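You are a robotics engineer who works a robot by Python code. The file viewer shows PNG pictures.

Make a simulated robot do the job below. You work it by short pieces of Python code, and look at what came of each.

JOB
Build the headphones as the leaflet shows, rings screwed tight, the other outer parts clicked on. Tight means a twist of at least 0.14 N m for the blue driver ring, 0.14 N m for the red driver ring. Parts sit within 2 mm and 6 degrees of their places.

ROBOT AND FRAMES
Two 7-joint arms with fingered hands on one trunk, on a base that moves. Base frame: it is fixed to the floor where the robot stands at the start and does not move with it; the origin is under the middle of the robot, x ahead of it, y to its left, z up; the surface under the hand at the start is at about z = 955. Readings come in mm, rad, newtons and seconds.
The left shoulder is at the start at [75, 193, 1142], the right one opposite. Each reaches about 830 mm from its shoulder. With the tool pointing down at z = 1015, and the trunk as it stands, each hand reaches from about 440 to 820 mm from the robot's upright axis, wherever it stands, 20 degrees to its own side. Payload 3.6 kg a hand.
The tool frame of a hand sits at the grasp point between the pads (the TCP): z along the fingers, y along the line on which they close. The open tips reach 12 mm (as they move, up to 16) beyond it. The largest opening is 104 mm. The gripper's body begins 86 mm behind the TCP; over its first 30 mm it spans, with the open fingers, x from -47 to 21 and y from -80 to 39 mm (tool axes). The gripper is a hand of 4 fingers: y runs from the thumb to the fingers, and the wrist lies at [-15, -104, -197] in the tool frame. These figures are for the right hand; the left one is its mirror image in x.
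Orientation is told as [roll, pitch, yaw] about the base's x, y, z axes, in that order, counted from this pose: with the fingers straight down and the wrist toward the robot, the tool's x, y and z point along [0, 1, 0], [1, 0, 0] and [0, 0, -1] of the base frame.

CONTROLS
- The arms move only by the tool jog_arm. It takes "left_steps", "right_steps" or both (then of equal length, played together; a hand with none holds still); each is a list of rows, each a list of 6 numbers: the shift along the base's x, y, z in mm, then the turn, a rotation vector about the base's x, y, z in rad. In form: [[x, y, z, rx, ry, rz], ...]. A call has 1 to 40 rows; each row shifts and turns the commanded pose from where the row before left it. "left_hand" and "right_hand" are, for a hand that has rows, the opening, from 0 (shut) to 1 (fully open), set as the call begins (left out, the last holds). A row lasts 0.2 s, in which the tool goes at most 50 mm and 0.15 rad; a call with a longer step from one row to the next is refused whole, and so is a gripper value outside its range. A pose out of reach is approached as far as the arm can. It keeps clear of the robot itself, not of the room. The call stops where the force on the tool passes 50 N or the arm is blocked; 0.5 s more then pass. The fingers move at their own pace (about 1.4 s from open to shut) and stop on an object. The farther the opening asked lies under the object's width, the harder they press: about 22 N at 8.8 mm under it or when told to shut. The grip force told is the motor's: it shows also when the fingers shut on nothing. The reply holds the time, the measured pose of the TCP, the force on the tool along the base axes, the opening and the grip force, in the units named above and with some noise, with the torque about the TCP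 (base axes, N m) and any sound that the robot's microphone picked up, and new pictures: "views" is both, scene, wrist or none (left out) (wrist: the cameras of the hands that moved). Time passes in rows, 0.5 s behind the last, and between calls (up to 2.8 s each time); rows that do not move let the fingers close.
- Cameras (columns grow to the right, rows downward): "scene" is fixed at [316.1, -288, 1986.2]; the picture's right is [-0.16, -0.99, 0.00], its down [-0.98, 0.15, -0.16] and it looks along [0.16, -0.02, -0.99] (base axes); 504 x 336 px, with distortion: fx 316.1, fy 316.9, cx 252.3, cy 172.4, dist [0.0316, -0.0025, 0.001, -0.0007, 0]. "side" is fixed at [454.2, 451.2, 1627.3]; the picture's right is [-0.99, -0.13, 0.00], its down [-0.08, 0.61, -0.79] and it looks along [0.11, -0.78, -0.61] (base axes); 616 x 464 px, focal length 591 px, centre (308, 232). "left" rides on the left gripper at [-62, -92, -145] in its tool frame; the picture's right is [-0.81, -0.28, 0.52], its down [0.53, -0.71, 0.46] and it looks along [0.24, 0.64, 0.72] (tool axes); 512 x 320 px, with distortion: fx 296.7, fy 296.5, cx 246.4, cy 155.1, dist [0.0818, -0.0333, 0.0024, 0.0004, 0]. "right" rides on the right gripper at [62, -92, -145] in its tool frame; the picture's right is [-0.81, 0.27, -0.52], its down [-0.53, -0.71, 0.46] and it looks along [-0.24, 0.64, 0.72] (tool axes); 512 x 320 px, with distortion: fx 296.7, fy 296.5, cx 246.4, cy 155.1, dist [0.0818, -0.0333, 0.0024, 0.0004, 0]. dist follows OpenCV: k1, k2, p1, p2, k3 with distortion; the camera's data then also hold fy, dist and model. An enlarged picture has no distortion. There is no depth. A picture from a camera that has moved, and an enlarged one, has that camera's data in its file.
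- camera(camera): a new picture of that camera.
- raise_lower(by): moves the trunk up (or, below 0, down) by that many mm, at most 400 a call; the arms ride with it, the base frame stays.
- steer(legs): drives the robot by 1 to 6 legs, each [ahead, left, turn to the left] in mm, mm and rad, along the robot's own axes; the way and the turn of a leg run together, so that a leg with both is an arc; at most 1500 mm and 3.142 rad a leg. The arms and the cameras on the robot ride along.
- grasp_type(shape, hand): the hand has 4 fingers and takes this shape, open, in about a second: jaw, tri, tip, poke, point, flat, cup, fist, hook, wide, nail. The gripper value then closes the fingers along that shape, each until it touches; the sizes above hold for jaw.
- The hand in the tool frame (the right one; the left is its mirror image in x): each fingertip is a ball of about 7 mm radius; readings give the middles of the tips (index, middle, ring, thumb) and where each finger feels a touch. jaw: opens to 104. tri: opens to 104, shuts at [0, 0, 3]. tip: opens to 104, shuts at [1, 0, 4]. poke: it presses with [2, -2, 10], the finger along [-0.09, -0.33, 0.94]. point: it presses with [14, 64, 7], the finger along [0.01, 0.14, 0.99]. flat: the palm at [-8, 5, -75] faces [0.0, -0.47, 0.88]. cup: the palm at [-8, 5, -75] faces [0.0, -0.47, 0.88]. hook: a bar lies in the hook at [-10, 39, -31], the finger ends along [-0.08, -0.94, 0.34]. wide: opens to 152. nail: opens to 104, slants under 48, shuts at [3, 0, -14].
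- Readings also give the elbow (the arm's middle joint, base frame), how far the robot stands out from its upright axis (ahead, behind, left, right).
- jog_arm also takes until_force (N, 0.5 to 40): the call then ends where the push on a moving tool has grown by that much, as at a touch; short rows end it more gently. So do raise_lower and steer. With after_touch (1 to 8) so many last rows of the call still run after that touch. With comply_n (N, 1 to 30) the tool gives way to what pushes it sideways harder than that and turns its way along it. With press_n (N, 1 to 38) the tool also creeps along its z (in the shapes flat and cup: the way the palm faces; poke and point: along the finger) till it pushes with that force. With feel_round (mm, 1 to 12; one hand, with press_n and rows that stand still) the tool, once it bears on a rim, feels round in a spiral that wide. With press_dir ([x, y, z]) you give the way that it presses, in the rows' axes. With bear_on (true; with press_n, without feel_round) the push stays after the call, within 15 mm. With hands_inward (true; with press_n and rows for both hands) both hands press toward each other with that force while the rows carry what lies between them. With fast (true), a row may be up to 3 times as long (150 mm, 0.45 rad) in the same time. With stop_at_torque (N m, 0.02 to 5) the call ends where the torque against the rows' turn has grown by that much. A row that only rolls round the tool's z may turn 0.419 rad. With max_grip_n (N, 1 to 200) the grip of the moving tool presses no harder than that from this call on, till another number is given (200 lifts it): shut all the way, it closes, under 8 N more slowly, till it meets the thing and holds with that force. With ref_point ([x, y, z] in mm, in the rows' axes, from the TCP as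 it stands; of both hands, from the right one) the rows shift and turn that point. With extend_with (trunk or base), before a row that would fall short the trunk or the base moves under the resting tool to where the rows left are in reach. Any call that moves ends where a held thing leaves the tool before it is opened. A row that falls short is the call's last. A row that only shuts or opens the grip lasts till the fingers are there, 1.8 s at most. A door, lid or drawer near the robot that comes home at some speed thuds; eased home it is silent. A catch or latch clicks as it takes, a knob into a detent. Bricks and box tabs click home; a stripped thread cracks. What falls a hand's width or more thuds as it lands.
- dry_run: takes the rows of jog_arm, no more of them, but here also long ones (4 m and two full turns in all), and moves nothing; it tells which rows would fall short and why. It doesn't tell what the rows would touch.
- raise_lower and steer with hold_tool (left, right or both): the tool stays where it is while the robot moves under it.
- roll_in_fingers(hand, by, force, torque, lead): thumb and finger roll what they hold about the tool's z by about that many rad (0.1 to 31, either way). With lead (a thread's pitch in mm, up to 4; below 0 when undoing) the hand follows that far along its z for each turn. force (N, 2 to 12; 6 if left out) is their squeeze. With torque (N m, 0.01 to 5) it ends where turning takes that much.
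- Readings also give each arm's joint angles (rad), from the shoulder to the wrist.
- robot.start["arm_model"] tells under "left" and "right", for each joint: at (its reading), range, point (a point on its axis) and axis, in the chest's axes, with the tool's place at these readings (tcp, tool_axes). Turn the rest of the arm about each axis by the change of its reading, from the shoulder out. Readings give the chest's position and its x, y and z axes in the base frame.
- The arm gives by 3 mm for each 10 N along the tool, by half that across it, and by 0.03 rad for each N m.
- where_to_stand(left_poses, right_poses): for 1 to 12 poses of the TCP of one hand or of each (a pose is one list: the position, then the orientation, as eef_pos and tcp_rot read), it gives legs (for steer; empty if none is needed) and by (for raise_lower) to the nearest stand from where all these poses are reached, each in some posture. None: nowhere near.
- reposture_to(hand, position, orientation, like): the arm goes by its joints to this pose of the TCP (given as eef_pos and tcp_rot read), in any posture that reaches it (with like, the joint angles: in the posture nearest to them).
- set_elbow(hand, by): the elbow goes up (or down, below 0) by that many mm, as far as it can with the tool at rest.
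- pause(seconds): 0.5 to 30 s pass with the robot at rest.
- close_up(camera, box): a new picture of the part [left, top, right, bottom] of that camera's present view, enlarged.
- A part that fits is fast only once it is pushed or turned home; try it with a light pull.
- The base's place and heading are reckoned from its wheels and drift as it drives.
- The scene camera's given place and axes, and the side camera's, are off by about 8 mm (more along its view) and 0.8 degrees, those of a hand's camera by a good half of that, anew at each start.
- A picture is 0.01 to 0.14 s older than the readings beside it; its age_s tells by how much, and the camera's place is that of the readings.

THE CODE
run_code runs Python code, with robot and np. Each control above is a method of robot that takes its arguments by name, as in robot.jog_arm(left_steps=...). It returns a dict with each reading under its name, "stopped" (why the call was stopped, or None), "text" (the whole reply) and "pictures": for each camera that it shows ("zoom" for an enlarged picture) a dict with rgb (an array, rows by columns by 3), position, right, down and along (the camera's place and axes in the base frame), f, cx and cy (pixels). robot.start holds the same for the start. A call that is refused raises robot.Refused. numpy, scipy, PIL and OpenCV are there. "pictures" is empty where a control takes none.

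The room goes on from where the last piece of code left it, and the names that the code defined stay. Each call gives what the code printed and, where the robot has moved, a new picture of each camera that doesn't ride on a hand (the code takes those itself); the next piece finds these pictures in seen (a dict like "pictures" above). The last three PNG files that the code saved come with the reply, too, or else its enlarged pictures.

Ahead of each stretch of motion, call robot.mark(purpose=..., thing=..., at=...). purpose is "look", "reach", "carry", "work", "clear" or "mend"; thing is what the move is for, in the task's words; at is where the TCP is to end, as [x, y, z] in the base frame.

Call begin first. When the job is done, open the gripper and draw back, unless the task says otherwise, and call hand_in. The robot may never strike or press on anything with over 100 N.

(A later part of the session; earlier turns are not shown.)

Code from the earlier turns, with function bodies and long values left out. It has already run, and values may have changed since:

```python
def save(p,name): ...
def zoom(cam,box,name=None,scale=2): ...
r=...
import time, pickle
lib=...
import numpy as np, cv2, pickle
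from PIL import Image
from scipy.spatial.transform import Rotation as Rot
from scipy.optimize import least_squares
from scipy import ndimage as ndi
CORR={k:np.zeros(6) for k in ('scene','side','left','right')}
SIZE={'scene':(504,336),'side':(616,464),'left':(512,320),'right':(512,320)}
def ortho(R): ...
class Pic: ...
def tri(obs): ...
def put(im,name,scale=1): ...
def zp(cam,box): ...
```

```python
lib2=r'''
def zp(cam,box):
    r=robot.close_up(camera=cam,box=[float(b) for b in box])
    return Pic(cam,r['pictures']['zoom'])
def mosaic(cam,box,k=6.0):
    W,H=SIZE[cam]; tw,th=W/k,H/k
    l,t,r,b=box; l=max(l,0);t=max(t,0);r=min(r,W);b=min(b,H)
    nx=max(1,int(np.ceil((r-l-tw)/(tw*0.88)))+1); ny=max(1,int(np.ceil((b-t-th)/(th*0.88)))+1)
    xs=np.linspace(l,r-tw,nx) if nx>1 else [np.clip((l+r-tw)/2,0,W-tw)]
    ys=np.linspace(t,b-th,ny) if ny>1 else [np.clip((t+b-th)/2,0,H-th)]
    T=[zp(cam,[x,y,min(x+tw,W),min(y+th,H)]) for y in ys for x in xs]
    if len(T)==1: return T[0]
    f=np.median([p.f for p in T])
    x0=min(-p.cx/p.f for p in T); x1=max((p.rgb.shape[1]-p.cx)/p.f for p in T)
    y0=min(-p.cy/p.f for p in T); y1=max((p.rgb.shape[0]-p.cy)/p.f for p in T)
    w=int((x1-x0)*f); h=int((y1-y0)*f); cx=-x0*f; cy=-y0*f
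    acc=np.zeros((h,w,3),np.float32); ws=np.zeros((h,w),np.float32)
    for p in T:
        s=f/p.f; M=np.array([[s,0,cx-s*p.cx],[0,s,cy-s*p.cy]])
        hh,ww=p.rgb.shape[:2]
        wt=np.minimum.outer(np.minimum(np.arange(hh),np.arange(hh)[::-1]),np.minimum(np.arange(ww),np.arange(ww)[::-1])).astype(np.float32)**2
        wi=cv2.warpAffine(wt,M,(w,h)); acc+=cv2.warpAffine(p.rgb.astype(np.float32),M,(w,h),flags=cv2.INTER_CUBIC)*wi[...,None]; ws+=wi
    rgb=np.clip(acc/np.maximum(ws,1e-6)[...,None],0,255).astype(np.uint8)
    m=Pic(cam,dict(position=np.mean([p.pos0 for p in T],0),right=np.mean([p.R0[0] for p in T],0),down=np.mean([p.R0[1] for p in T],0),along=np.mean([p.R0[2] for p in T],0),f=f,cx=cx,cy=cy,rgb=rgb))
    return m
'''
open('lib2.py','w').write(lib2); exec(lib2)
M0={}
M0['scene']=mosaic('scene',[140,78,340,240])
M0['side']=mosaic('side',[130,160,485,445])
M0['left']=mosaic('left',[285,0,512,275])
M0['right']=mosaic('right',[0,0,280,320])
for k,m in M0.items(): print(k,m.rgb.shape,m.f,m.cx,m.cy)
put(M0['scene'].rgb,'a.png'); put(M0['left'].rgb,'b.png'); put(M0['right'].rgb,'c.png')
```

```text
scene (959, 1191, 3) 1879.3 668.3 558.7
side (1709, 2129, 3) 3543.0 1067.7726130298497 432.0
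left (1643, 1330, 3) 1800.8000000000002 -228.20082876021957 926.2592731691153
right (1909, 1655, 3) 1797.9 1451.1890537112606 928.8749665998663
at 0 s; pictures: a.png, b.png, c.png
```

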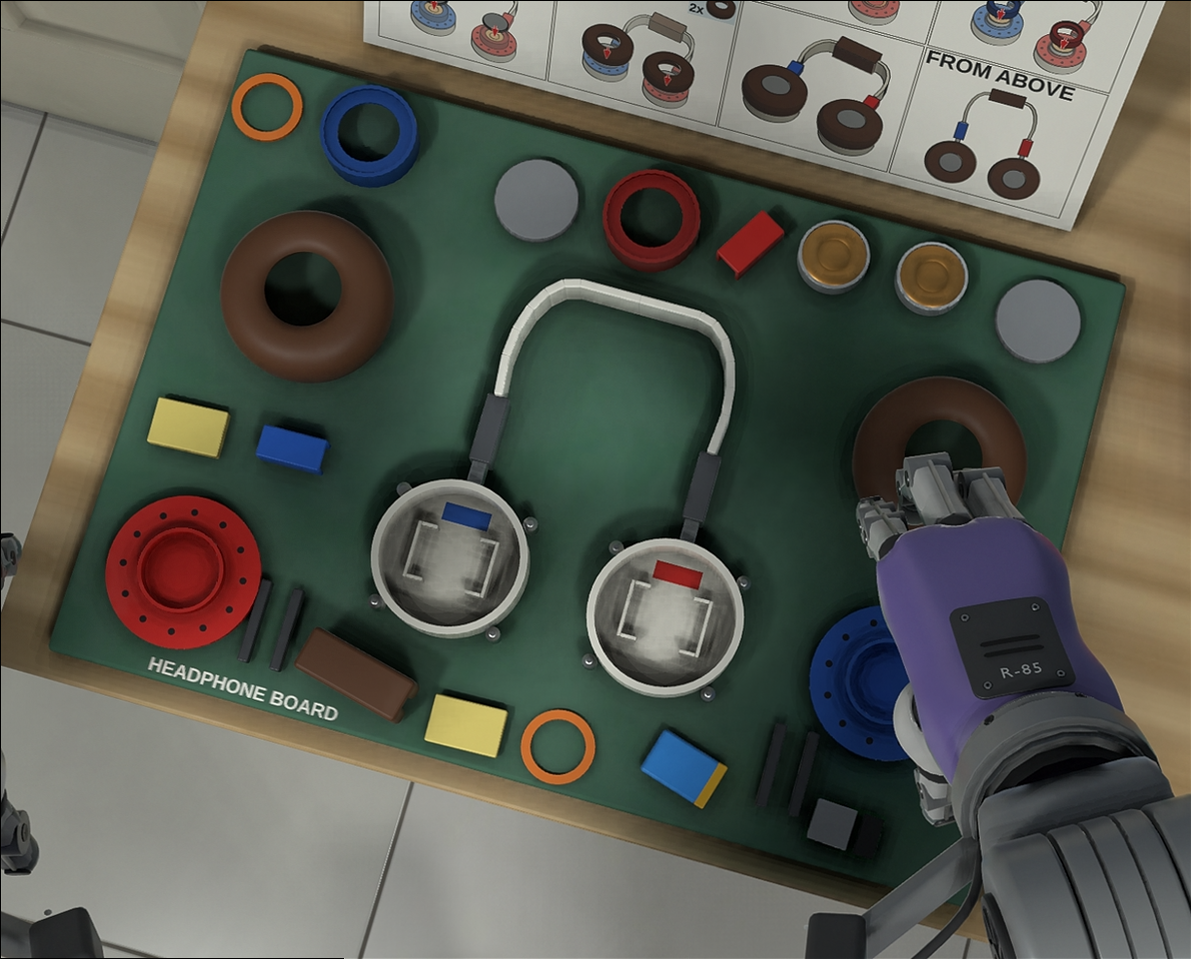

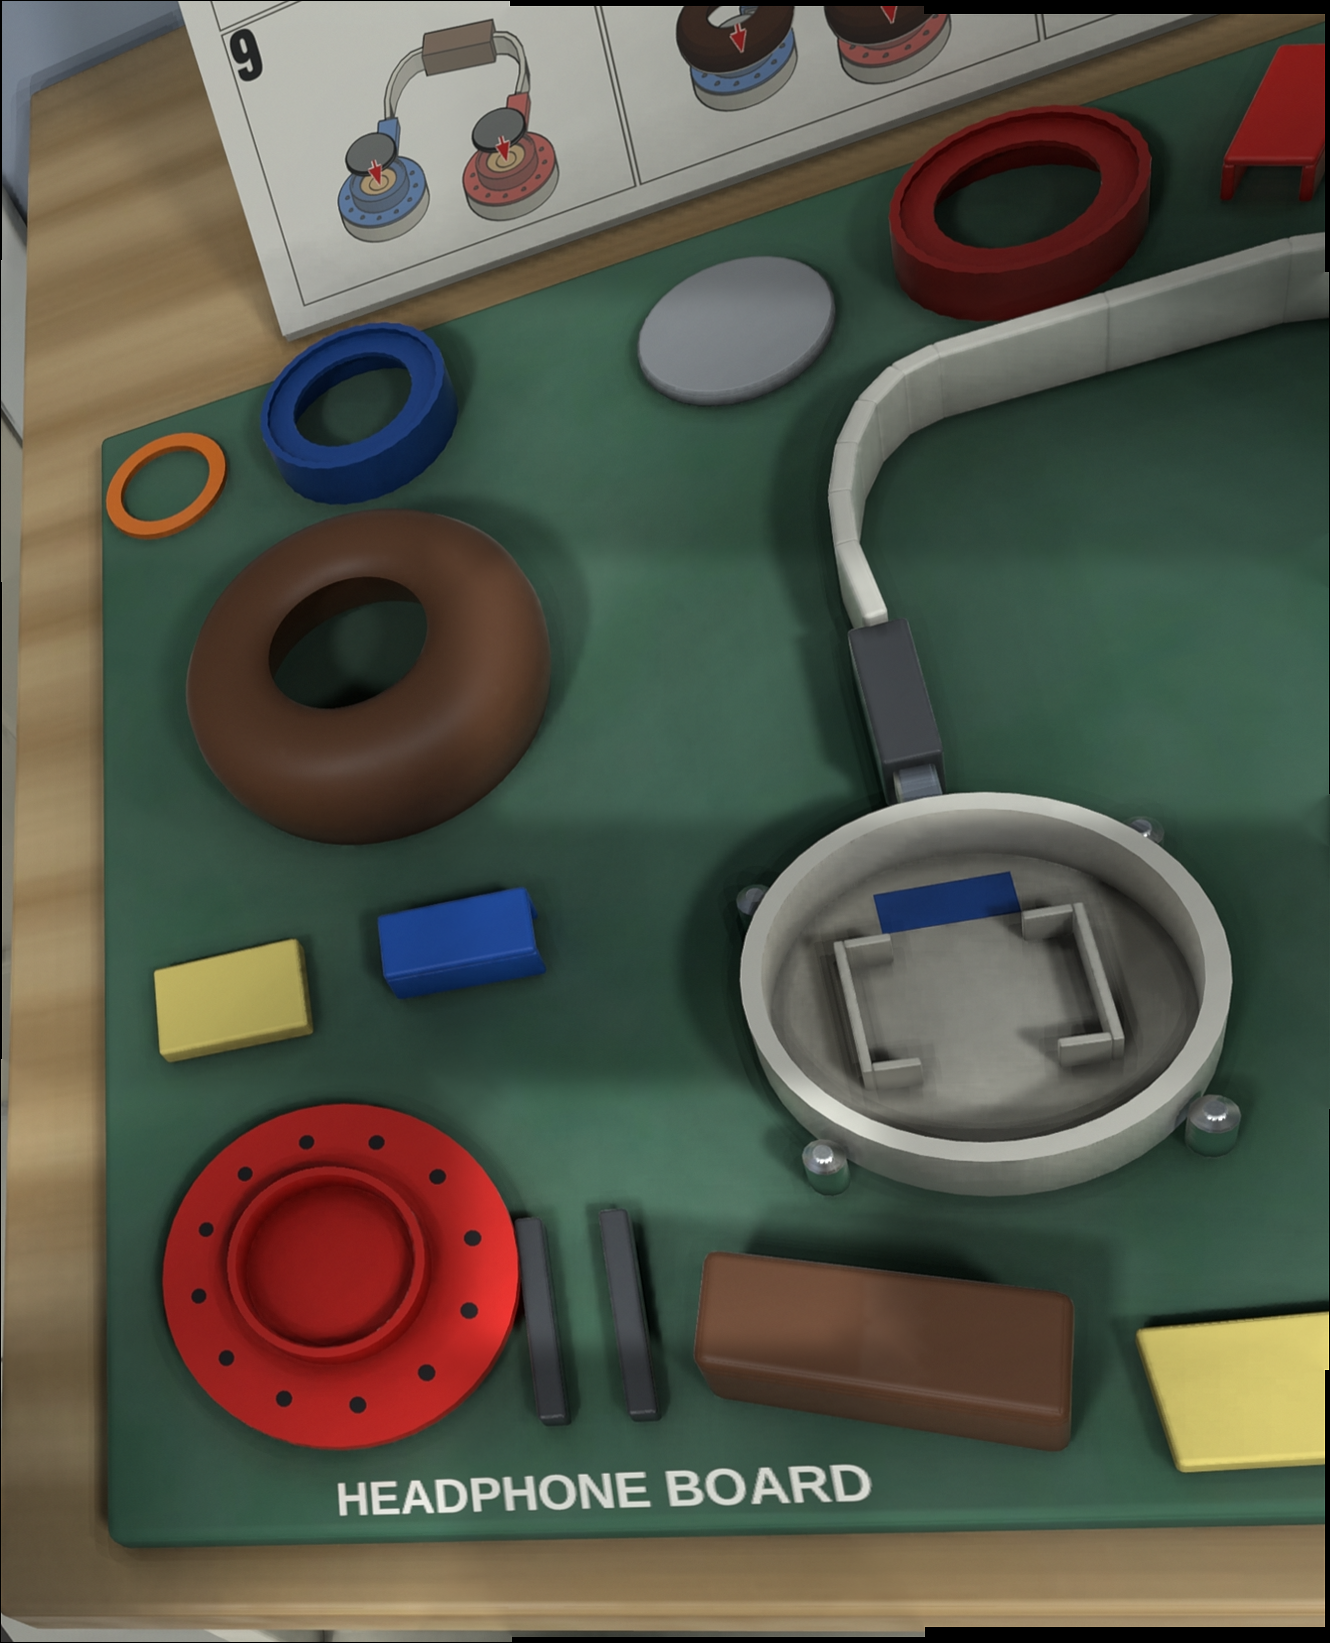

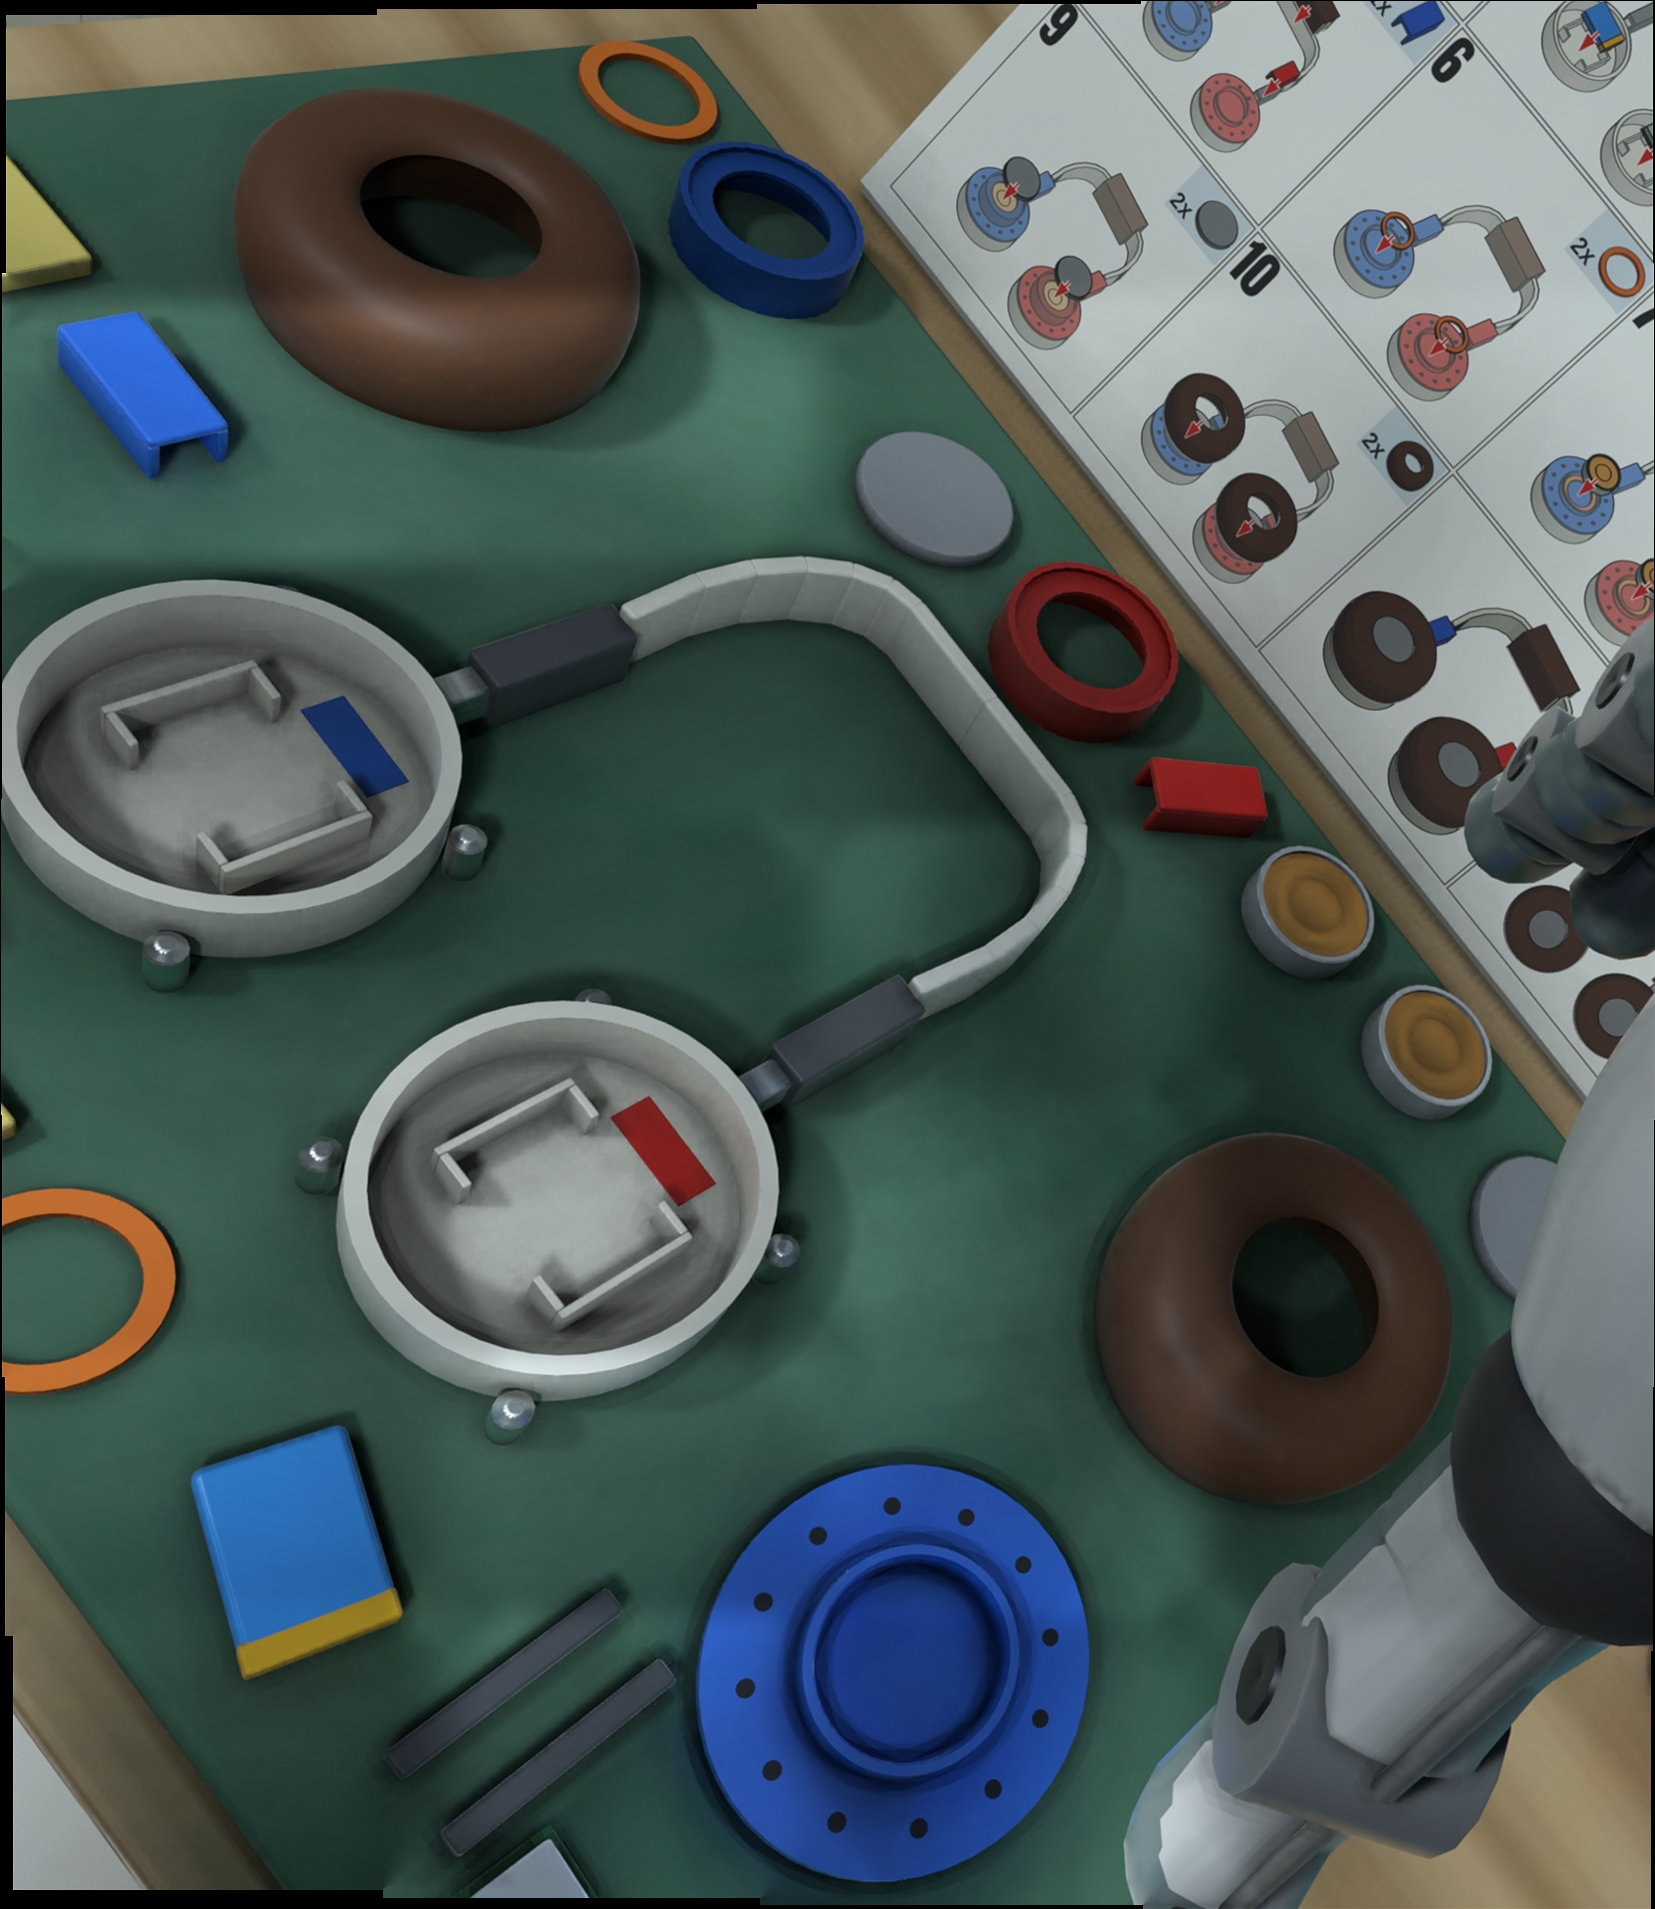

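```python
pickle.dump({k:v.__dict__ for k,v in M0.items()},open('M0.pkl','wb'))
put(M0['side'].rgb,'a.png',0.66)
def blob(m,uv,rad):
    u,v=int(uv[0]),int(uv[1]); a=m.rgb[v-rad:v+rad+1,u-rad:u+rad+1].astype(float).max(2)
    bg=np.median(np.r_[a[0],a[-1],a[:,0],a[:,-1]]); w=np.clip((bg-a)/(bg-np.percentile(a,3))-0.3,0,0.5)
    yy,xx=np.mgrid[v-rad:v+rad+1,u-rad:u+rad+1]
    return np.array([(w*xx).sum(),(w*yy).sum()])/w.sum()
redL=[(306,1142),(376,1142),(437,1176),(472,1238),(469,1310),(426,1372),(358,1404),(284,1398),(226,1358),(198,1296),(205,1229),(245,1173)]
redS=[(163,516),(195,512),(222,525),(240,550),(243,581),(229,609),(203,628),(172,631),(143,619),(125,594),(122,563),(137,534)]
bluR=[(892,1505),(966,1517),(1023,1564),(1050,1637),(1040,1718),(993,1788),(918,1828),(836,1822),(772,1770),(745,1688),(763,1601),(818,1535)]
for u,v in zip(redL,redS):
    print(tri([(M0['left'],blob(M0['left'],u,16)),(M0['scene'],blob(M0['scene'],v,7))]).round(1), M0['left'].onz(u,970).round(1),M0['scene'].onz(v,970).round(1))
```

```text
[ 517.4  -76.6 1043.4] [543.3 -86.6 970. ] [543.9 -42.6 970. ]
[ 519.   -88.6 1027.3] [ 533.9 -101.3  970. ] [543.4 -60.3 970. ]
[ 514.1  -96.7 1008. ] [ 518.4 -109.3  970. ] [533.9 -74.1 970. ]
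[505.  -97.7 987.2] [ 500.8 -108.4  970. ] [518.5 -82.2 970. ]
[494.  -90.5 970.5] [486.1 -99.1 970. ] [501.2 -81.7 970. ]
[483.1 -77.8 968.4] [478.1 -83.5 970. ] [487.  -72.4 970. ]
[474.1 -64.9 989.1] [478.8 -66.3 970. ] [478.9 -57.1 970. ]
[ 470.   -56.  1022.1] [488.2 -51.5 970. ] [479.9 -40.3 970. ]
[ 473.9  -51.1 1047.7] [503.7 -43.4 970. ] [488.8 -25.4 970. ]
[ 484.4  -50.5 1059.7] [521.3 -44.1 970. ] [504.1 -17.2 970. ]
[ 497.9  -54.8 1060.7] [536.2 -53.5 970. ] [521.4 -17.5 970. ]
[ 509.9  -64.2 1053.8] [544.2 -69.3 970. ] [536.1 -27.4 970. ]
at 0 s; pictures: a.png
```

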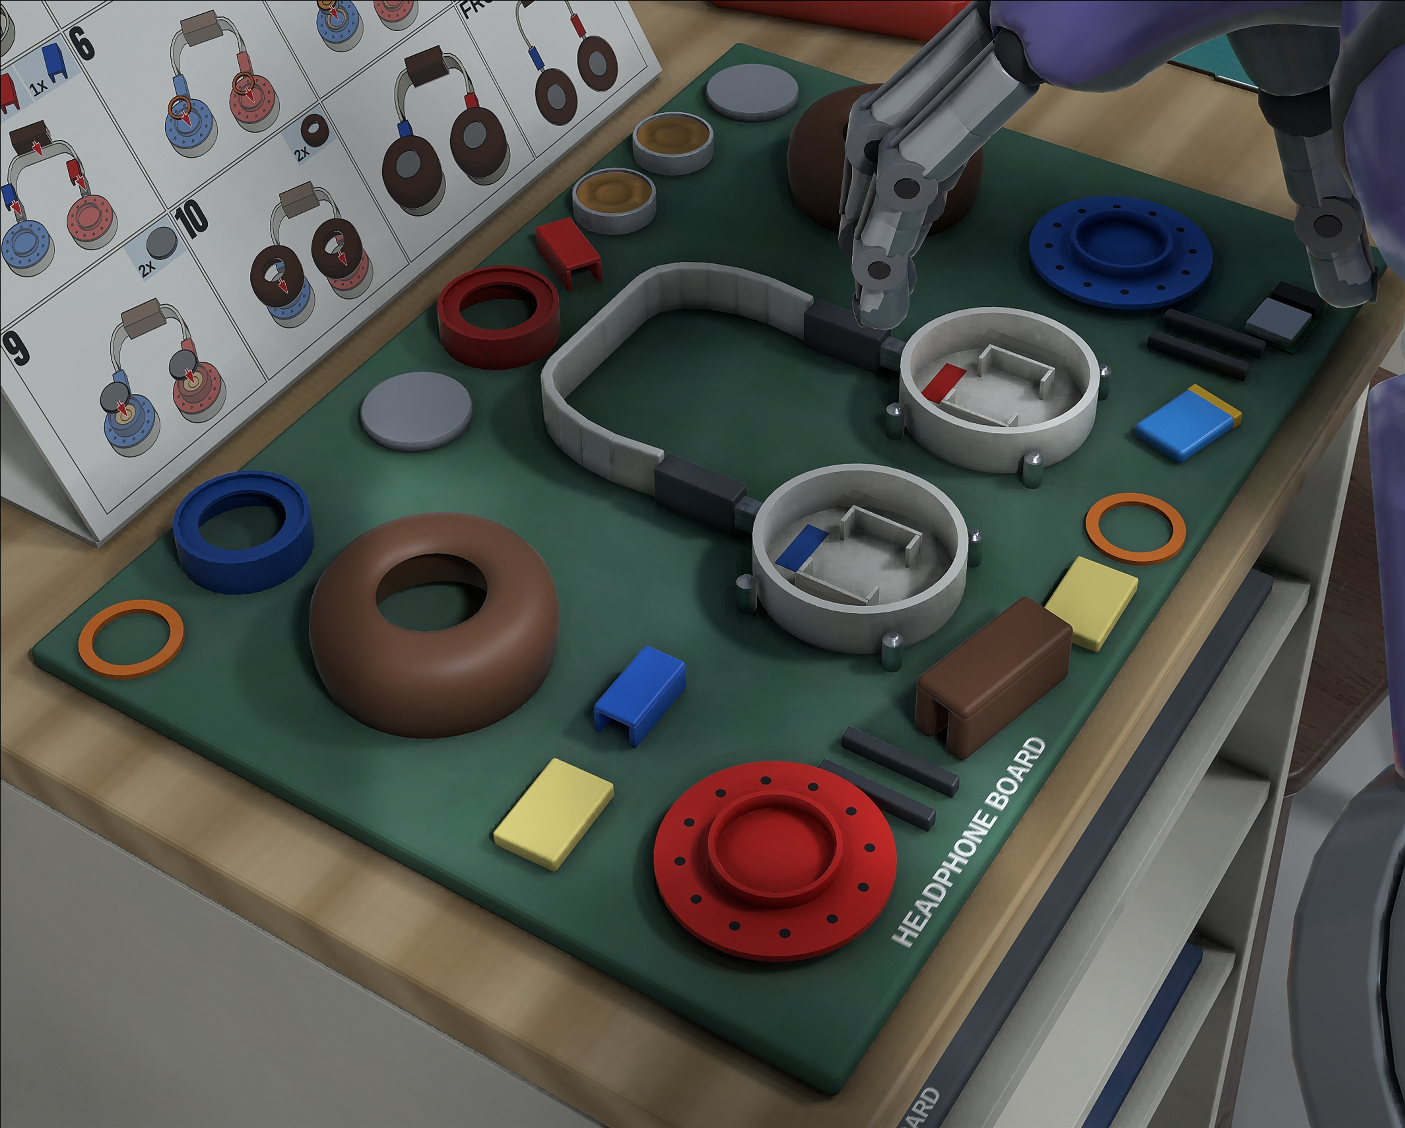

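```python
s=1/0.66
S=lambda u,v:((u+.5)*s-.5,(v+.5)*s-.5)
pts={
'bFL':dict(scene=(447,502),left=(874,895),right=(344,696),side=S(777,562)),
'bFR':dict(scene=(491,513),left=(1011,872),right=(408,781),side=S(810,525)),
'bNR':dict(scene=(487,530),side=S(828,532)),
'bNL':dict(scene=(442,519),left=(882,932),right=(301,710)),
'rFL':dict(scene=(657,560),right=(650,1096),side=S(921,395)),
'rFR':dict(scene=(702,572),right=(715,1183),side=S(948,363)),
'rNR':dict(scene=(698,589),right=(678,1205),side=S(967,370)),
'rNL':dict(scene=(653,577),right=(611,1117)),
'g1':dict(scene=(267,106),left=(166,484),right=(648,90),side=S(131,637)),
'g2':dict(scene=(558,746),side=S(1136,526)),
'd1':dict(scene=(835,255),right=(1316,903),side=S(613,191)),
'd2':dict(scene=(932,276),right=(1434,1044),side=S(672,135)),
'rb':dict(scene=(182,568),left=(326,1257),side=S(773,842)),
'bb':dict(right=(911,1660),side=S(1121,238)),
}
SIG={'scene':[6,6,10,.009,.009,.009],'side':[6,6,10,.009,.009,.009],'left':[3,3,5,.005,.005,.005],'right':[3,3,5,.005,.005,.005]}
def BA(pts,sig=1.0):
    names=list(pts); cams=list(CORR)
    P0=np.array([tri([(M0[c],uv) for c,uv in pts[n].items()]) for n in names])
    def res(x):
        C=x[:24].reshape(4,6); P=x[24:].reshape(-1,3); out=[]
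        for i,c in enumerate(cams):
            idx=[j for j,n in enumerate(names) if c in pts[n]]
            out.append(((M0[c].proj(P[idx],C[i])-np.array([pts[names[j]][c] for j in idx]))/sig).ravel())
            out.append(C[i]/np.array(SIG[c]))
        return np.concatenate(out)
    r=least_squares(res,np.r_[np.concatenate([CORR[c] for c in cams]),P0.ravel()],x_scale='jac',loss='soft_l1',f_scale=2)
    for i,c in enumerate(cams): CORR[c]=r.x[6*i:6*i+6].copy(); print(c,CORR[c][:3].round(2),np.degrees(CORR[c][3:]).round(3))
    P=dict(zip(names,r.x[24:].reshape(-1,3)))
    return P
P=BA(pts,1.5)
for n in P: print(n,P[n].round(1),{c:(M0[c].proj(P[n])-uv).round(1).tolist() for c,uv in pts[n].items()})
```

```text
scene [ 3.55 -0.56  6.53] [-0.001 -0.616  0.023]
side [-2.28 -1.95  7.2 ] [-0.144  0.322 -0.392]
left [-2.34  1.95  7.19] [ 0.276  0.364 -0.26 ]
right [ 2.01  1.1  -5.6 ] [ 0.063 -0.237  0.234]
bFL [ 524.4 -213.6  975.9] {'scene': [-0.3, -0.4], 'left': [0.7, -0.1], 'right': [-0.8, 0.2], 'side': [-1.0, -0.2]}
bFR [ 513.7 -236.7  975.7] {'scene': [0.7, 1.3], 'left': [-0.4, 0.4], 'right': [-0.4, 0.6], 'side': [-1.3, -1.1]}
bNR [ 505.7 -233.   975.9] {'scene': [-0.0, -0.5], 'side': [0.2, 0.1]}
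bNL [ 515.9 -209.5  975.7] {'scene': [-0.6, -1.0], 'left': [0.5, 0.5], 'right': [0.2, -0.3]}
rFL [ 474.7 -321.7  976.3] {'scene': [0.7, 0.3], 'right': [-1.0, 0.6], 'side': [-1.5, -0.8]}
rFR [ 464.2 -344.7  976.1] {'scene': [0.5, 0.8], 'right': [-0.4, 0.1], 'side': [-0.8, -0.3]}
rNR [ 455.6 -340.7  976.2] {'scene': [-0.2, 0.5], 'right': [0.2, -0.1], 'side': [0.0, 0.1]}
rNL [ 466.  -317.7  976.4] {'scene': [-0.2, 0.1], 'right': [0.1, 0.0]}
g1 [ 764.8 -144.8  973.2] {'scene': [0.0, 0.4], 'left': [-0.7, 0.6], 'right': [1.0, -0.1], 'side': [0.2, -0.0]}
g2 [ 384.  -253.7  974.2] {'scene': [-0.0, 0.4], 'side': [-0.2, -0.0]}
d1 [ 627.8 -444.6  982.7] {'scene': [-0.7, -1.0], 'right': [0.4, 0.1], 'side': [0.6, 0.3]}
d2 [ 607.3 -495.7  982.2] {'scene': [-0.3, 0.1], 'right': [0.3, -0.0], 'side': [0.1, 0.2]}
rb [509.2 -69.9 984. ] {'scene': [0.5, -0.9], 'left': [-0.4, -1.3], 'side': [1.6, 0.8]}
bb [ 389.5 -432.6  985.3] {'right': [0.9, -0.9], 'side': [2.2, 1.0]}
at 0 s; pictures: none, as the robot has not moved
```

```python
redD=[S(*p) for p in [(766,780),(813,787),(851,811),(870,848),(863,887),(832,919),(785,933),(735,926),(696,899),(680,861),(689,822),(721,793)]]
bluD=[S(*p) for p in [(1116,206),(1153,213),(1180,229),(1193,251),(1186,273),(1161,288),(1124,292),(1087,285),(1060,267),(1049,245),(1057,225),(1082,211)]]
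bluS=[(846,637),(831,663),(829,694),(843,722),(870,740)]
def assoc(base,others,z,pre):
    c0,L0,r0=base
    for i,u in enumerate(L0):
        u=blob(M0[c0],u,r0); X=M0[c0].onz(u,z); d={c0:u}
        for c,L,r in others:
            e=np.linalg.norm(M0[c].onz(np.array(L,float),z)-X,axis=1)
            if e.min()<5: d[c]=blob(M0[c],L[e.argmin()],r)
        pts[pre+str(i)]=d
assoc(('left',redL,16),[('scene',redS,7),('side',redD,14)],978,'rd')
assoc(('right',bluR,17),[('scene',bluS,6),('side',bluD,11)],979,'bd')
for k in ('rb','bb'): pts.pop(k)
P=BA(pts,0.7)
for n in P:
    if n[:2] in('rd','bd'): print(n,P[n].round(1),{c:(M0[c].proj(P[n])-uv).round(1).tolist() for c,uv in pts[n].items()})
lib3=r'''
def smooth(p):
    if not hasattr(p,'sm'): p.sm=cv2.GaussianBlur(p.rgb.astype(np.float32),(0,0),0.8)
    return p.sm
def samp(p,uv):
    sm=smooth(p); sh=uv.shape[:-1]; q=uv.reshape(-1,2)
    return np.stack([ndi.map_coordinates(sm[...,k],[q[:,1],q[:,0]],order=1,mode='nearest') for k in range(3)],-1).reshape(sh+(3,))
def edges(p,X,T,win,thr=2.0,mask=None):
    """search the strongest colour step across the curve; win in mm"""
    uv=p.proj(X); t=p.proj(X+0.2*T)-uv; t/=np.linalg.norm(t,axis=1,keepdims=True)+1e-12
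    n=np.stack([t[:,1],-t[:,0]],1); pos,R=p.pose(); pm=p.f/np.mean((X-pos)@R[2])
    w=max(2.0,win*pm); ss=np.arange(-w-1,w+1.01,0.5)
    prof=np.mean([samp(p,uv[:,None]+n[:,None]*ss[None,:,None]+t[:,None]*k) for k in(-1.5,0,1.5)],0)
    g=np.linalg.norm(prof[:,2:]-prof[:,:-2],axis=2); s2=ss[1:-1]
    k=(g*np.exp(-0.5*(s2/w)**2)).argmax(1); i=np.arange(len(k)); kk=np.clip(k,1,len(s2)-2)
    a,b,c=g[i,kk-1],g[i,kk],g[i,kk+1]; off=np.clip(0.5*(a-c)/np.minimum(a-2*b+c,-1e-6),-1,1)*0.5
    H,W=p.rgb.shape[:2]
    ok=(b>thr)&(k==kk)&(b>=a)&(b>=c)&(uv[:,0]>w+3)&(uv[:,0]<W-w-4)&(uv[:,1]>w+3)&(uv[:,1]<H-w-4)
    if mask is not None: ok&=mask
    return uv+n*(s2[kk]+off)[:,None],n,ok,pm
def circ(c,r,z,n=90,a0=0,a1=360):
    a=np.radians(np.linspace(a0,a1,n,endpoint=False))
    return np.stack([c[0]+r*np.cos(a),c[1]+r*np.sin(a),np.full(n,z)],1),np.stack([-np.sin(a),np.cos(a),0*a],1)
def seg(A,B,n=14,m=0.12):
    A=np.array(A,float);B=np.array(B,float); s=np.linspace(m,1-m,n)[:,None]
    return A+(B-A)*s,np.tile((B-A)/np.linalg.norm(B-A),(n,1))
def cat(L): return np.concatenate([l[0] for l in L]),np.concatenate([l[1] for l in L])
def corners(c,ang,L,W,z):
    a=np.radians(ang); e=np.array([np.cos(a),np.sin(a),0]); g=np.array([-e[1],e[0],0]); C=np.array([c[0],c[1],z])
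    return [C+e*L/2*i+g*W/2*j for i,j in((1,1),(-1,1),(-1,-1),(1,-1))]
def rect(c,ang,L,W,z,n=14):
    K=corners(c,ang,L,W,z); return cat([seg(K[i],K[(i+1)%4],n) for i in range(4)])
def fit(model,x0,pics,free=None,wins=(2,1,0.6),thr=2.0,prior=None,verbose=True,masks=None):
    """model(x,p)->(X,T) ; fits the free entries of x to image edges"""
    x=np.array(x0,float); free=list(range(len(x))) if free is None else free; xs=x.copy()
    for win in wins:
        E=[edges(p,*model(x,p),win,thr,None if masks is None else masks(x,p)) for p in pics]
        def res(y):
            xx=x.copy(); xx[free]=y; out=[]
            for p,(e,n,ok,pm) in zip(pics,E):
                out.append((((p.proj(model(xx,p)[0])-e)*n).sum(1)/pm)[ok])
            out.append((y-xs[free])*(0.01 if prior is None else np.array(prior)))
            return np.concatenate(out)
        r=least_squares(res,x[free],loss='cauchy',f_scale=max(0.15,win*0.2),diff_step=None); x[free]=r.x
    f=r.fun[:-len(free)]
    if verbose: print('fit',x.round(2).tolist(),'n',len(f),'inl',(abs(f)<0.3).sum(),'med',np.median(abs(f)).round(2) if len(f) else None)
    return x
def crop(p,X,half,size=420,curves=(),col=(255,255,0)):
    """picture of p round the point X, half width in mm, with curves drawn as dots"""
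    pos,R=p.pose(); uv=p.proj(X); h=half*p.f/((np.array(X)-pos)@R[2]); s=size/(2*h)
    M=np.array([[s,0,size/2-s*uv[0]],[0,s,size/2-s*uv[1]]]); im=cv2.warpAffine(p.rgb,M,(size,size),flags=cv2.INTER_CUBIC)
    for C in curves:
        for q in p.proj(np.atleast_2d(C))*s+M[:,2]:
            if abs(q).max()<1e4: cv2.circle(im,(int(round(q[0]*16)),int(round(q[1]*16))),14,col,-1,cv2.LINE_AA,4)
    return im
def tile(ims,nc):
    while len(ims)%nc: ims=ims+[np.zeros_like(ims[0])]
    return np.vstack([np.hstack(ims[i:i+nc]) for i in range(0,len(ims),nc)])
'''
open('lib3.py','w').write(lib3); exec(lib3)
A4=[M0[k] for k in('scene','side','left','right')]
cupL=tri([(M0['scene'],(450,555)),(M0['side'],S(860,541))]); cupR=tri([(M0['scene'],(665,614)),(M0['side'],S(999,375))])
print(cupL,cupR)
cupm=lambda x,p:cat([circ(x,x[3],x[2]),circ(x,x[4],x[2])])
cL=fit(cupm,[*cupL,42,38],A4); cR=fit(cupm,[*cupR,42,38],[M0['scene'],M0['side'],M0['right']])
put(tile([crop(p,c[:3],50,340,[cupm(c,p)[0]]) for c in(cL,cR) for p in A4],4),'a.png')
```

```text
scene [ 3.5  -2.34  4.62] [ 0.081 -0.651 -0.054]
side [ 0.46 -0.33  5.49] [-0.202  0.502 -0.487]
left [-2.41  0.15  6.31] [ 0.424  0.401 -0.497]
right [ 0.65  1.77 -5.67] [ 0.025 -0.447  0.313]
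rd0 [540.1 -78.5 977.8] {'left': [-0.0, 0.1], 'scene': [0.0, -0.3], 'side': [0.1, -0.0]}
rd1 [530.9 -92.8 977.8] {'left': [-0.1, 0.0], 'scene': [0.1, -0.2], 'side': [0.1, 0.0]}
rd2 [ 515.8 -100.6  977.8] {'left': [-0.1, 0.0], 'scene': [0.2, -0.2], 'side': [0.1, 0.0]}
rd3 [498.8 -99.8 977.8] {'left': [-0.1, -0.1], 'scene': [0.3, -0.2], 'side': [0.2, 0.1]}
rd4 [484.5 -90.6 977.8] {'left': [-0.1, -0.0], 'scene': [0.2, -0.2], 'side': [0.2, 0.1]}
rd5 [476.8 -75.5 977.7] {'left': [-0.1, -0.1], 'scene': [0.2, 0.0], 'side': [0.1, 0.1]}
rd6 [477.6 -58.5 977.8] {'left': [-0.1, -0.1], 'scene': [0.1, -0.1], 'side': [0.1, 0.1]}
rd7 [486.8 -44.2 977.8] {'left': [0.0, -0.1], 'scene': [-0.0, -0.1], 'side': [0.1, 0.0]}
rd8 [501.9 -36.4 977.8] {'left': [0.1, 0.0], 'scene': [-0.1, -0.2], 'side': [0.0, -0.0]}
rd9 [518.9 -37.2 977.8] {'left': [0.1, 0.2], 'scene': [-0.2, -0.3], 'side': [-0.1, -0.1]}
rd10 [533.1 -46.4 977.7] {'left': [0.2, 0.2], 'scene': [-0.4, -0.7], 'side': [0.1, -0.1]}
rd11 [540.7 -61.7 977.3] {'left': [-0.3, -1.0], 'scene': [0.2, -0.4], 'side': [1.0, 0.5]}
bd0 [ 417.7 -415.5  978.2] {'right': [0.2, -0.2], 'scene': [0.1, 0.0], 'side': [0.3, 0.2]}
bd1 [ 422.9 -431.7  978.2] {'right': [0.2, -0.2], 'side': [0.3, 0.2]}
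bd2 [ 419.4 -448.3  978.2] {'right': [0.2, -0.1], 'side': [0.3, 0.2]}
bd3 [ 408.  -460.9  978.2] {'right': [-0.0, 0.0], 'side': [-0.0, -0.0]}
bd4 [ 392.2 -466.4  977. ] {'right': [-0.2, 0.2], 'side': [-0.4, -0.2]}
bd5 [ 375.4 -462.6  978.1] {'right': [0.1, -0.1], 'side': [0.3, 0.1]}
bd6 [ 362.7 -451.1  978.3] {'right': [0.1, -0.1], 'side': [0.2, 0.1]}
bd7 [ 357.5 -435.   978.4] {'right': [0.1, -0.1], 'side': [0.1, 0.1]}
bd8 [ 361.  -418.4  978.4] {'right': [0.0, -0.1], 'scene': [0.1, 0.1], 'side': [0.2, 0.1]}
bd9 [ 372.4 -405.9  978.4] {'right': [0.2, -0.2], 'scene': [0.0, 0.1], 'side': [0.4, 0.2]}
bd10 [ 388.5 -400.6  978.4] {'right': [0.2, -0.2], 'scene': [0.1, 0.1], 'side': [0.4, 0.2]}
bd11 [ 405.  -404.1  978.3] {'right': [0.2, -0.2], 'scene': [0.0, 0.1], 'side': [0.3, 0.2]}
[ 492.37918441 -212.8616789   990.65487719] [ 442.94466598 -321.16675327  989.96234204]
fit [491.87, -212.68, 993.58, 41.7, 37.65] n 612 inl 594 med 0.09
fit [443.29, -320.8, 990.85, 41.97, 37.89] n 335 inl 250 med 0.07
at 0 s; pictures: a.png
```

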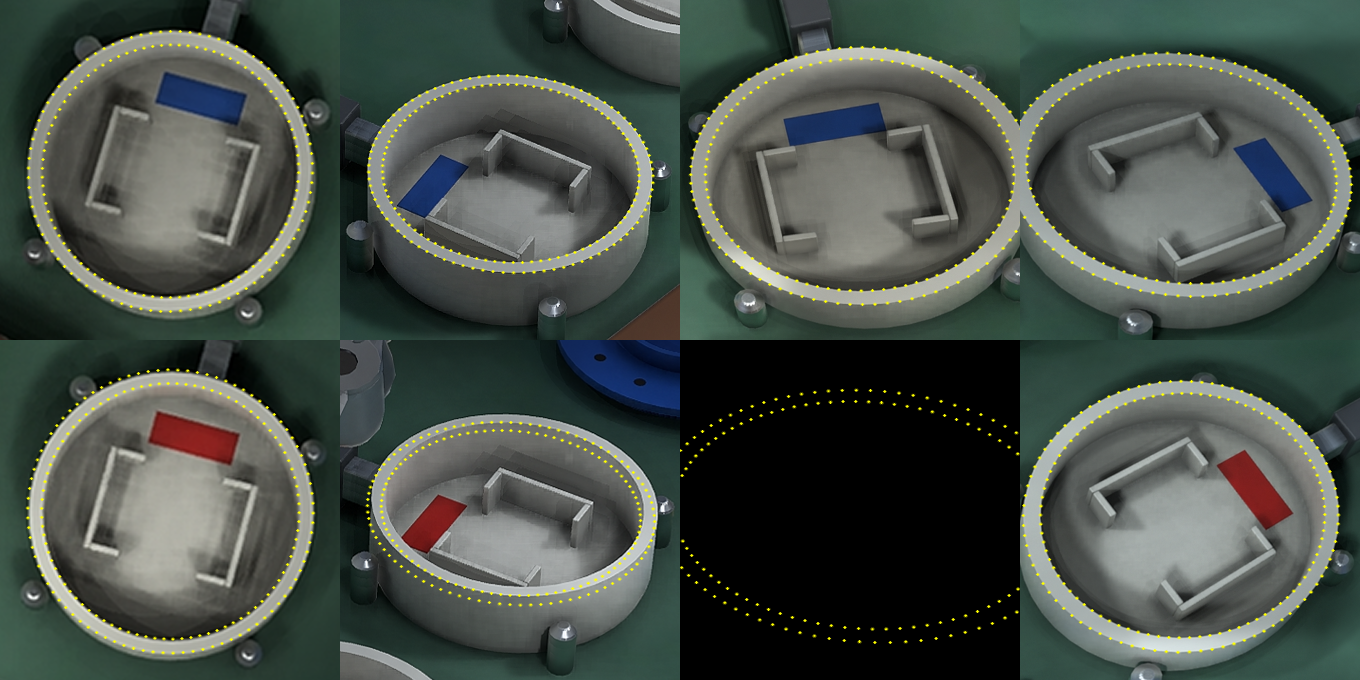

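```python
A3=[M0['scene'],M0['side'],M0['right']]; A3L=[M0['scene'],M0['side'],M0['left']]
cR=fit(cupm,[442.5,-320.8,993.8,41.7,37.7],A3)
d=cR[:2]-cL[:2]; HEAD=np.degrees(np.arctan2(d[0],-d[1])); print('spacing',np.linalg.norm(d),'heading',HEAD)
def brk(x,p):
    # x: cx,cy,z,ang(far dir),inner length,inner width,wall,ear
    a=np.radians(x[3]); v=np.array([np.cos(a),np.sin(a),0]); u=np.array([v[1],-v[0],0]); C=np.array(x[:3]); L=[]
    for i in(1,-1):
        for t in(0,x[6]):
            L.append(seg(C+u*i*(x[4]/2+t)-v*x[5]/2,C+u*i*(x[4]/2+t)+v*x[5]/2,12))
            for j in(1,-1): L.append(seg(C+v*j*(x[5]/2+t)+u*i*x[4]/2,C+v*j*(x[5]/2+t)+u*i*(x[4]/2-x[7]),5,0.2))
    return cat(L)
print(tri([(M0['left'],(838,943)),(M0['right'],(257,662))]),tri([(M0['left'],(1123,1040)),(M0['right'],(224,873))]))
bL=fit(brk,[cL[0],cL[1],984,HEAD,39,27,1.6,7],A4,free=[0,1,2,3,4,5,6],wins=(1.0,0.6,0.4))
bR=fit(brk,[cR[0],cR[1],984,HEAD,39,27,1.6,7],A3,free=[0,1,2,3,4,5,6],wins=(1.0,0.6,0.4))
put(tile([crop(p,c[:3],30,340,[brk(c,p)[0]]) for c in(bL,bR) for p in A4],4),'a.png')
```

```text
fit [442.27, -320.95, 993.93, 41.74, 37.61] n 473 inl 466 med 0.08
spacing 119.09088153249544 heading -24.61637128302166
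[ 515.23813501 -199.49705989  983.78956757] [ 468.24297687 -226.50521867  983.73825507]
fit [491.99, -213.22, 983.2, -24.54, 39.63, 27.62, 1.83, 7.0] n 212 inl 195 med 0.09
fit [442.17, -320.93, 984.74, -24.57, 37.87, 27.58, 1.81, 7.0] n 160 inl 159 med 0.05
at 0 s; pictures: a.png
```

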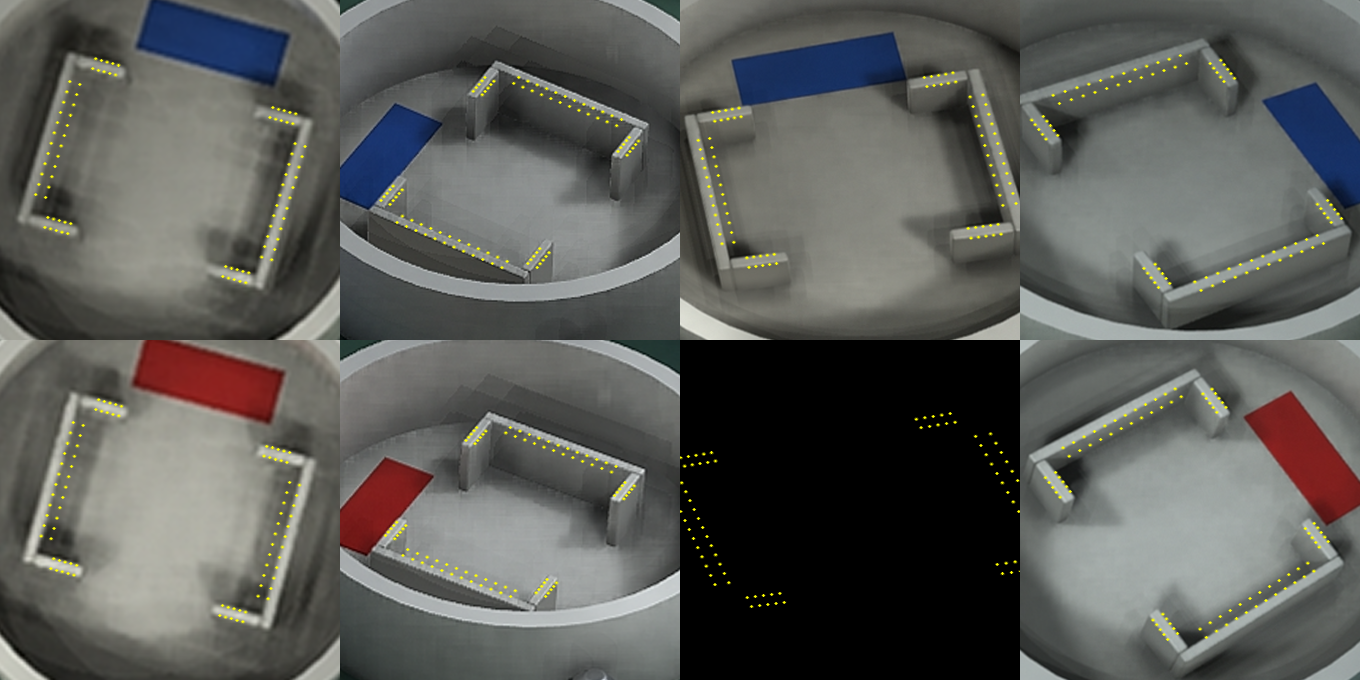

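```python
bL=fit(brk,[cL[0],cL[1],984.3,HEAD,41.6,27.6,1.8,7],A4,free=[0,1,2,3,4,5,6],wins=(0.8,0.6,0.4))
bR=fit(brk,[cR[0],cR[1],984.7,HEAD,41.6,27.6,1.8,7],A3,free=[0,1,2,3,4,5,6],wins=(0.8,0.6,0.4))
ZB=971.0
def boxm(x,p):
    """silhouette of a box: cx,cy,ztop,ang(long axis),L,W,zbottom"""
    T=corners(x,x[3],x[4],x[5],x[2]); B=corners(x,x[3],x[4],x[5],x[6]); pos=p.pose()[0]; L=[]
    for i in range(4):
        j=(i+1)%4; e=T[j]-T[i]; nrm=np.array([e[1],-e[0],0])
        L.append(seg(B[i],B[j]) if nrm@(pos-T[i])>0 else seg(T[i],T[j]))
    return cat(L)
def boxinit(cs,z):
    K=M0['scene'].onz(np.array(cs,float),z); c=K.mean(0); e=(K[1]-K[0]+K[2]-K[3])/2; g=(K[3]-K[0]+K[2]-K[1])/2
    return [c[0],c[1],z,np.degrees(np.arctan2(e[1],e[0])),np.linalg.norm(e),np.linalg.norm(g),ZB]
G={}
G['bat']=(boxinit([(664,729),(727,768),(704,807),(641,768)],978),A3)
G['foam1']=(boxinit([(159,397),(229,411),(217,456),(147,441)],978),A3L)
G['foam2']=(boxinit([(437,693),(507,709),(496,757),(425,739)],978),A4)
G['bcov']=(boxinit([(265,425),(328,441),(319,470),(256,454)],984),A4)
G['rcov']=(boxinit([(717,255),(765,211),(785,233),(737,277)],984),A3)
G['pad']=(boxinit([(316,628),(417,683),(397,719),(295,663)],995),A3L)
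for k,(x,A) in list(G.items()):
    print(k,np.round(x,1)); G[k]=fit(boxm,x,A,wins=(2,1.2,0.7))
put(tile([crop(p,G[k][:3],40 if k=='pad' else 28,300,[boxm(G[k],p)[0]]) for k in G for p in [M0['side'],M0['right'] if k in('bat','rcov') else M0['left']]],4),'a.png')
```

```text
fit [491.81, -212.6, 984.57, -24.57, 41.61, 27.64, 1.78, 7.0] n 266 inl 263 med 0.07
fit [442.16, -320.91, 984.81, -24.5, 41.44, 27.58, 1.8, 7.0] n 226 inl 226 med 0.06
bat [ 362.1 -318.6  978.  -130.7   39.3   24.   971. ]
fit [362.03, -318.45, 976.47, -131.27, 39.68, 25.43, 971.65] n 149 inl 142 med 0.07
foam1 [ 587.8  -80.8  978.  -110.8   39.2   25.5  971. ]
fit [588.48, -79.84, 976.99, -111.93, 38.42, 24.71, 969.92] n 134 inl 130 med 0.04
foam2 [ 403.1 -207.6  978.  -112.5   38.7   25.7  971. ]
fit [403.03, -206.86, 976.9, -112.65, 38.92, 25.38, 970.87] n 124 inl 120 med 0.03
bcov [ 565.7 -136.2  984.  -113.4   35.4   16.6  971. ]
fit [565.77, -135.4, 982.41, -113.66, 36.15, 18.85, 972.53] n 144 inl 132 med 0.06
rcov [ 640.5 -400.9  984.   -55.5   36.9   16.7  971. ]
fit [642.6, -400.76, 983.49, -55.61, 35.19, 17.48, 970.22] n 110 inl 108 med 0.03
pad [ 437.4 -155.8  995.  -127.5   61.4   21.4  971. ]
fit [438.49, -155.53, 995.63, -128.46, 61.52, 22.4, 971.86] n 115 inl 112 med 0.05
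at 0 s; pictures: a.png
```

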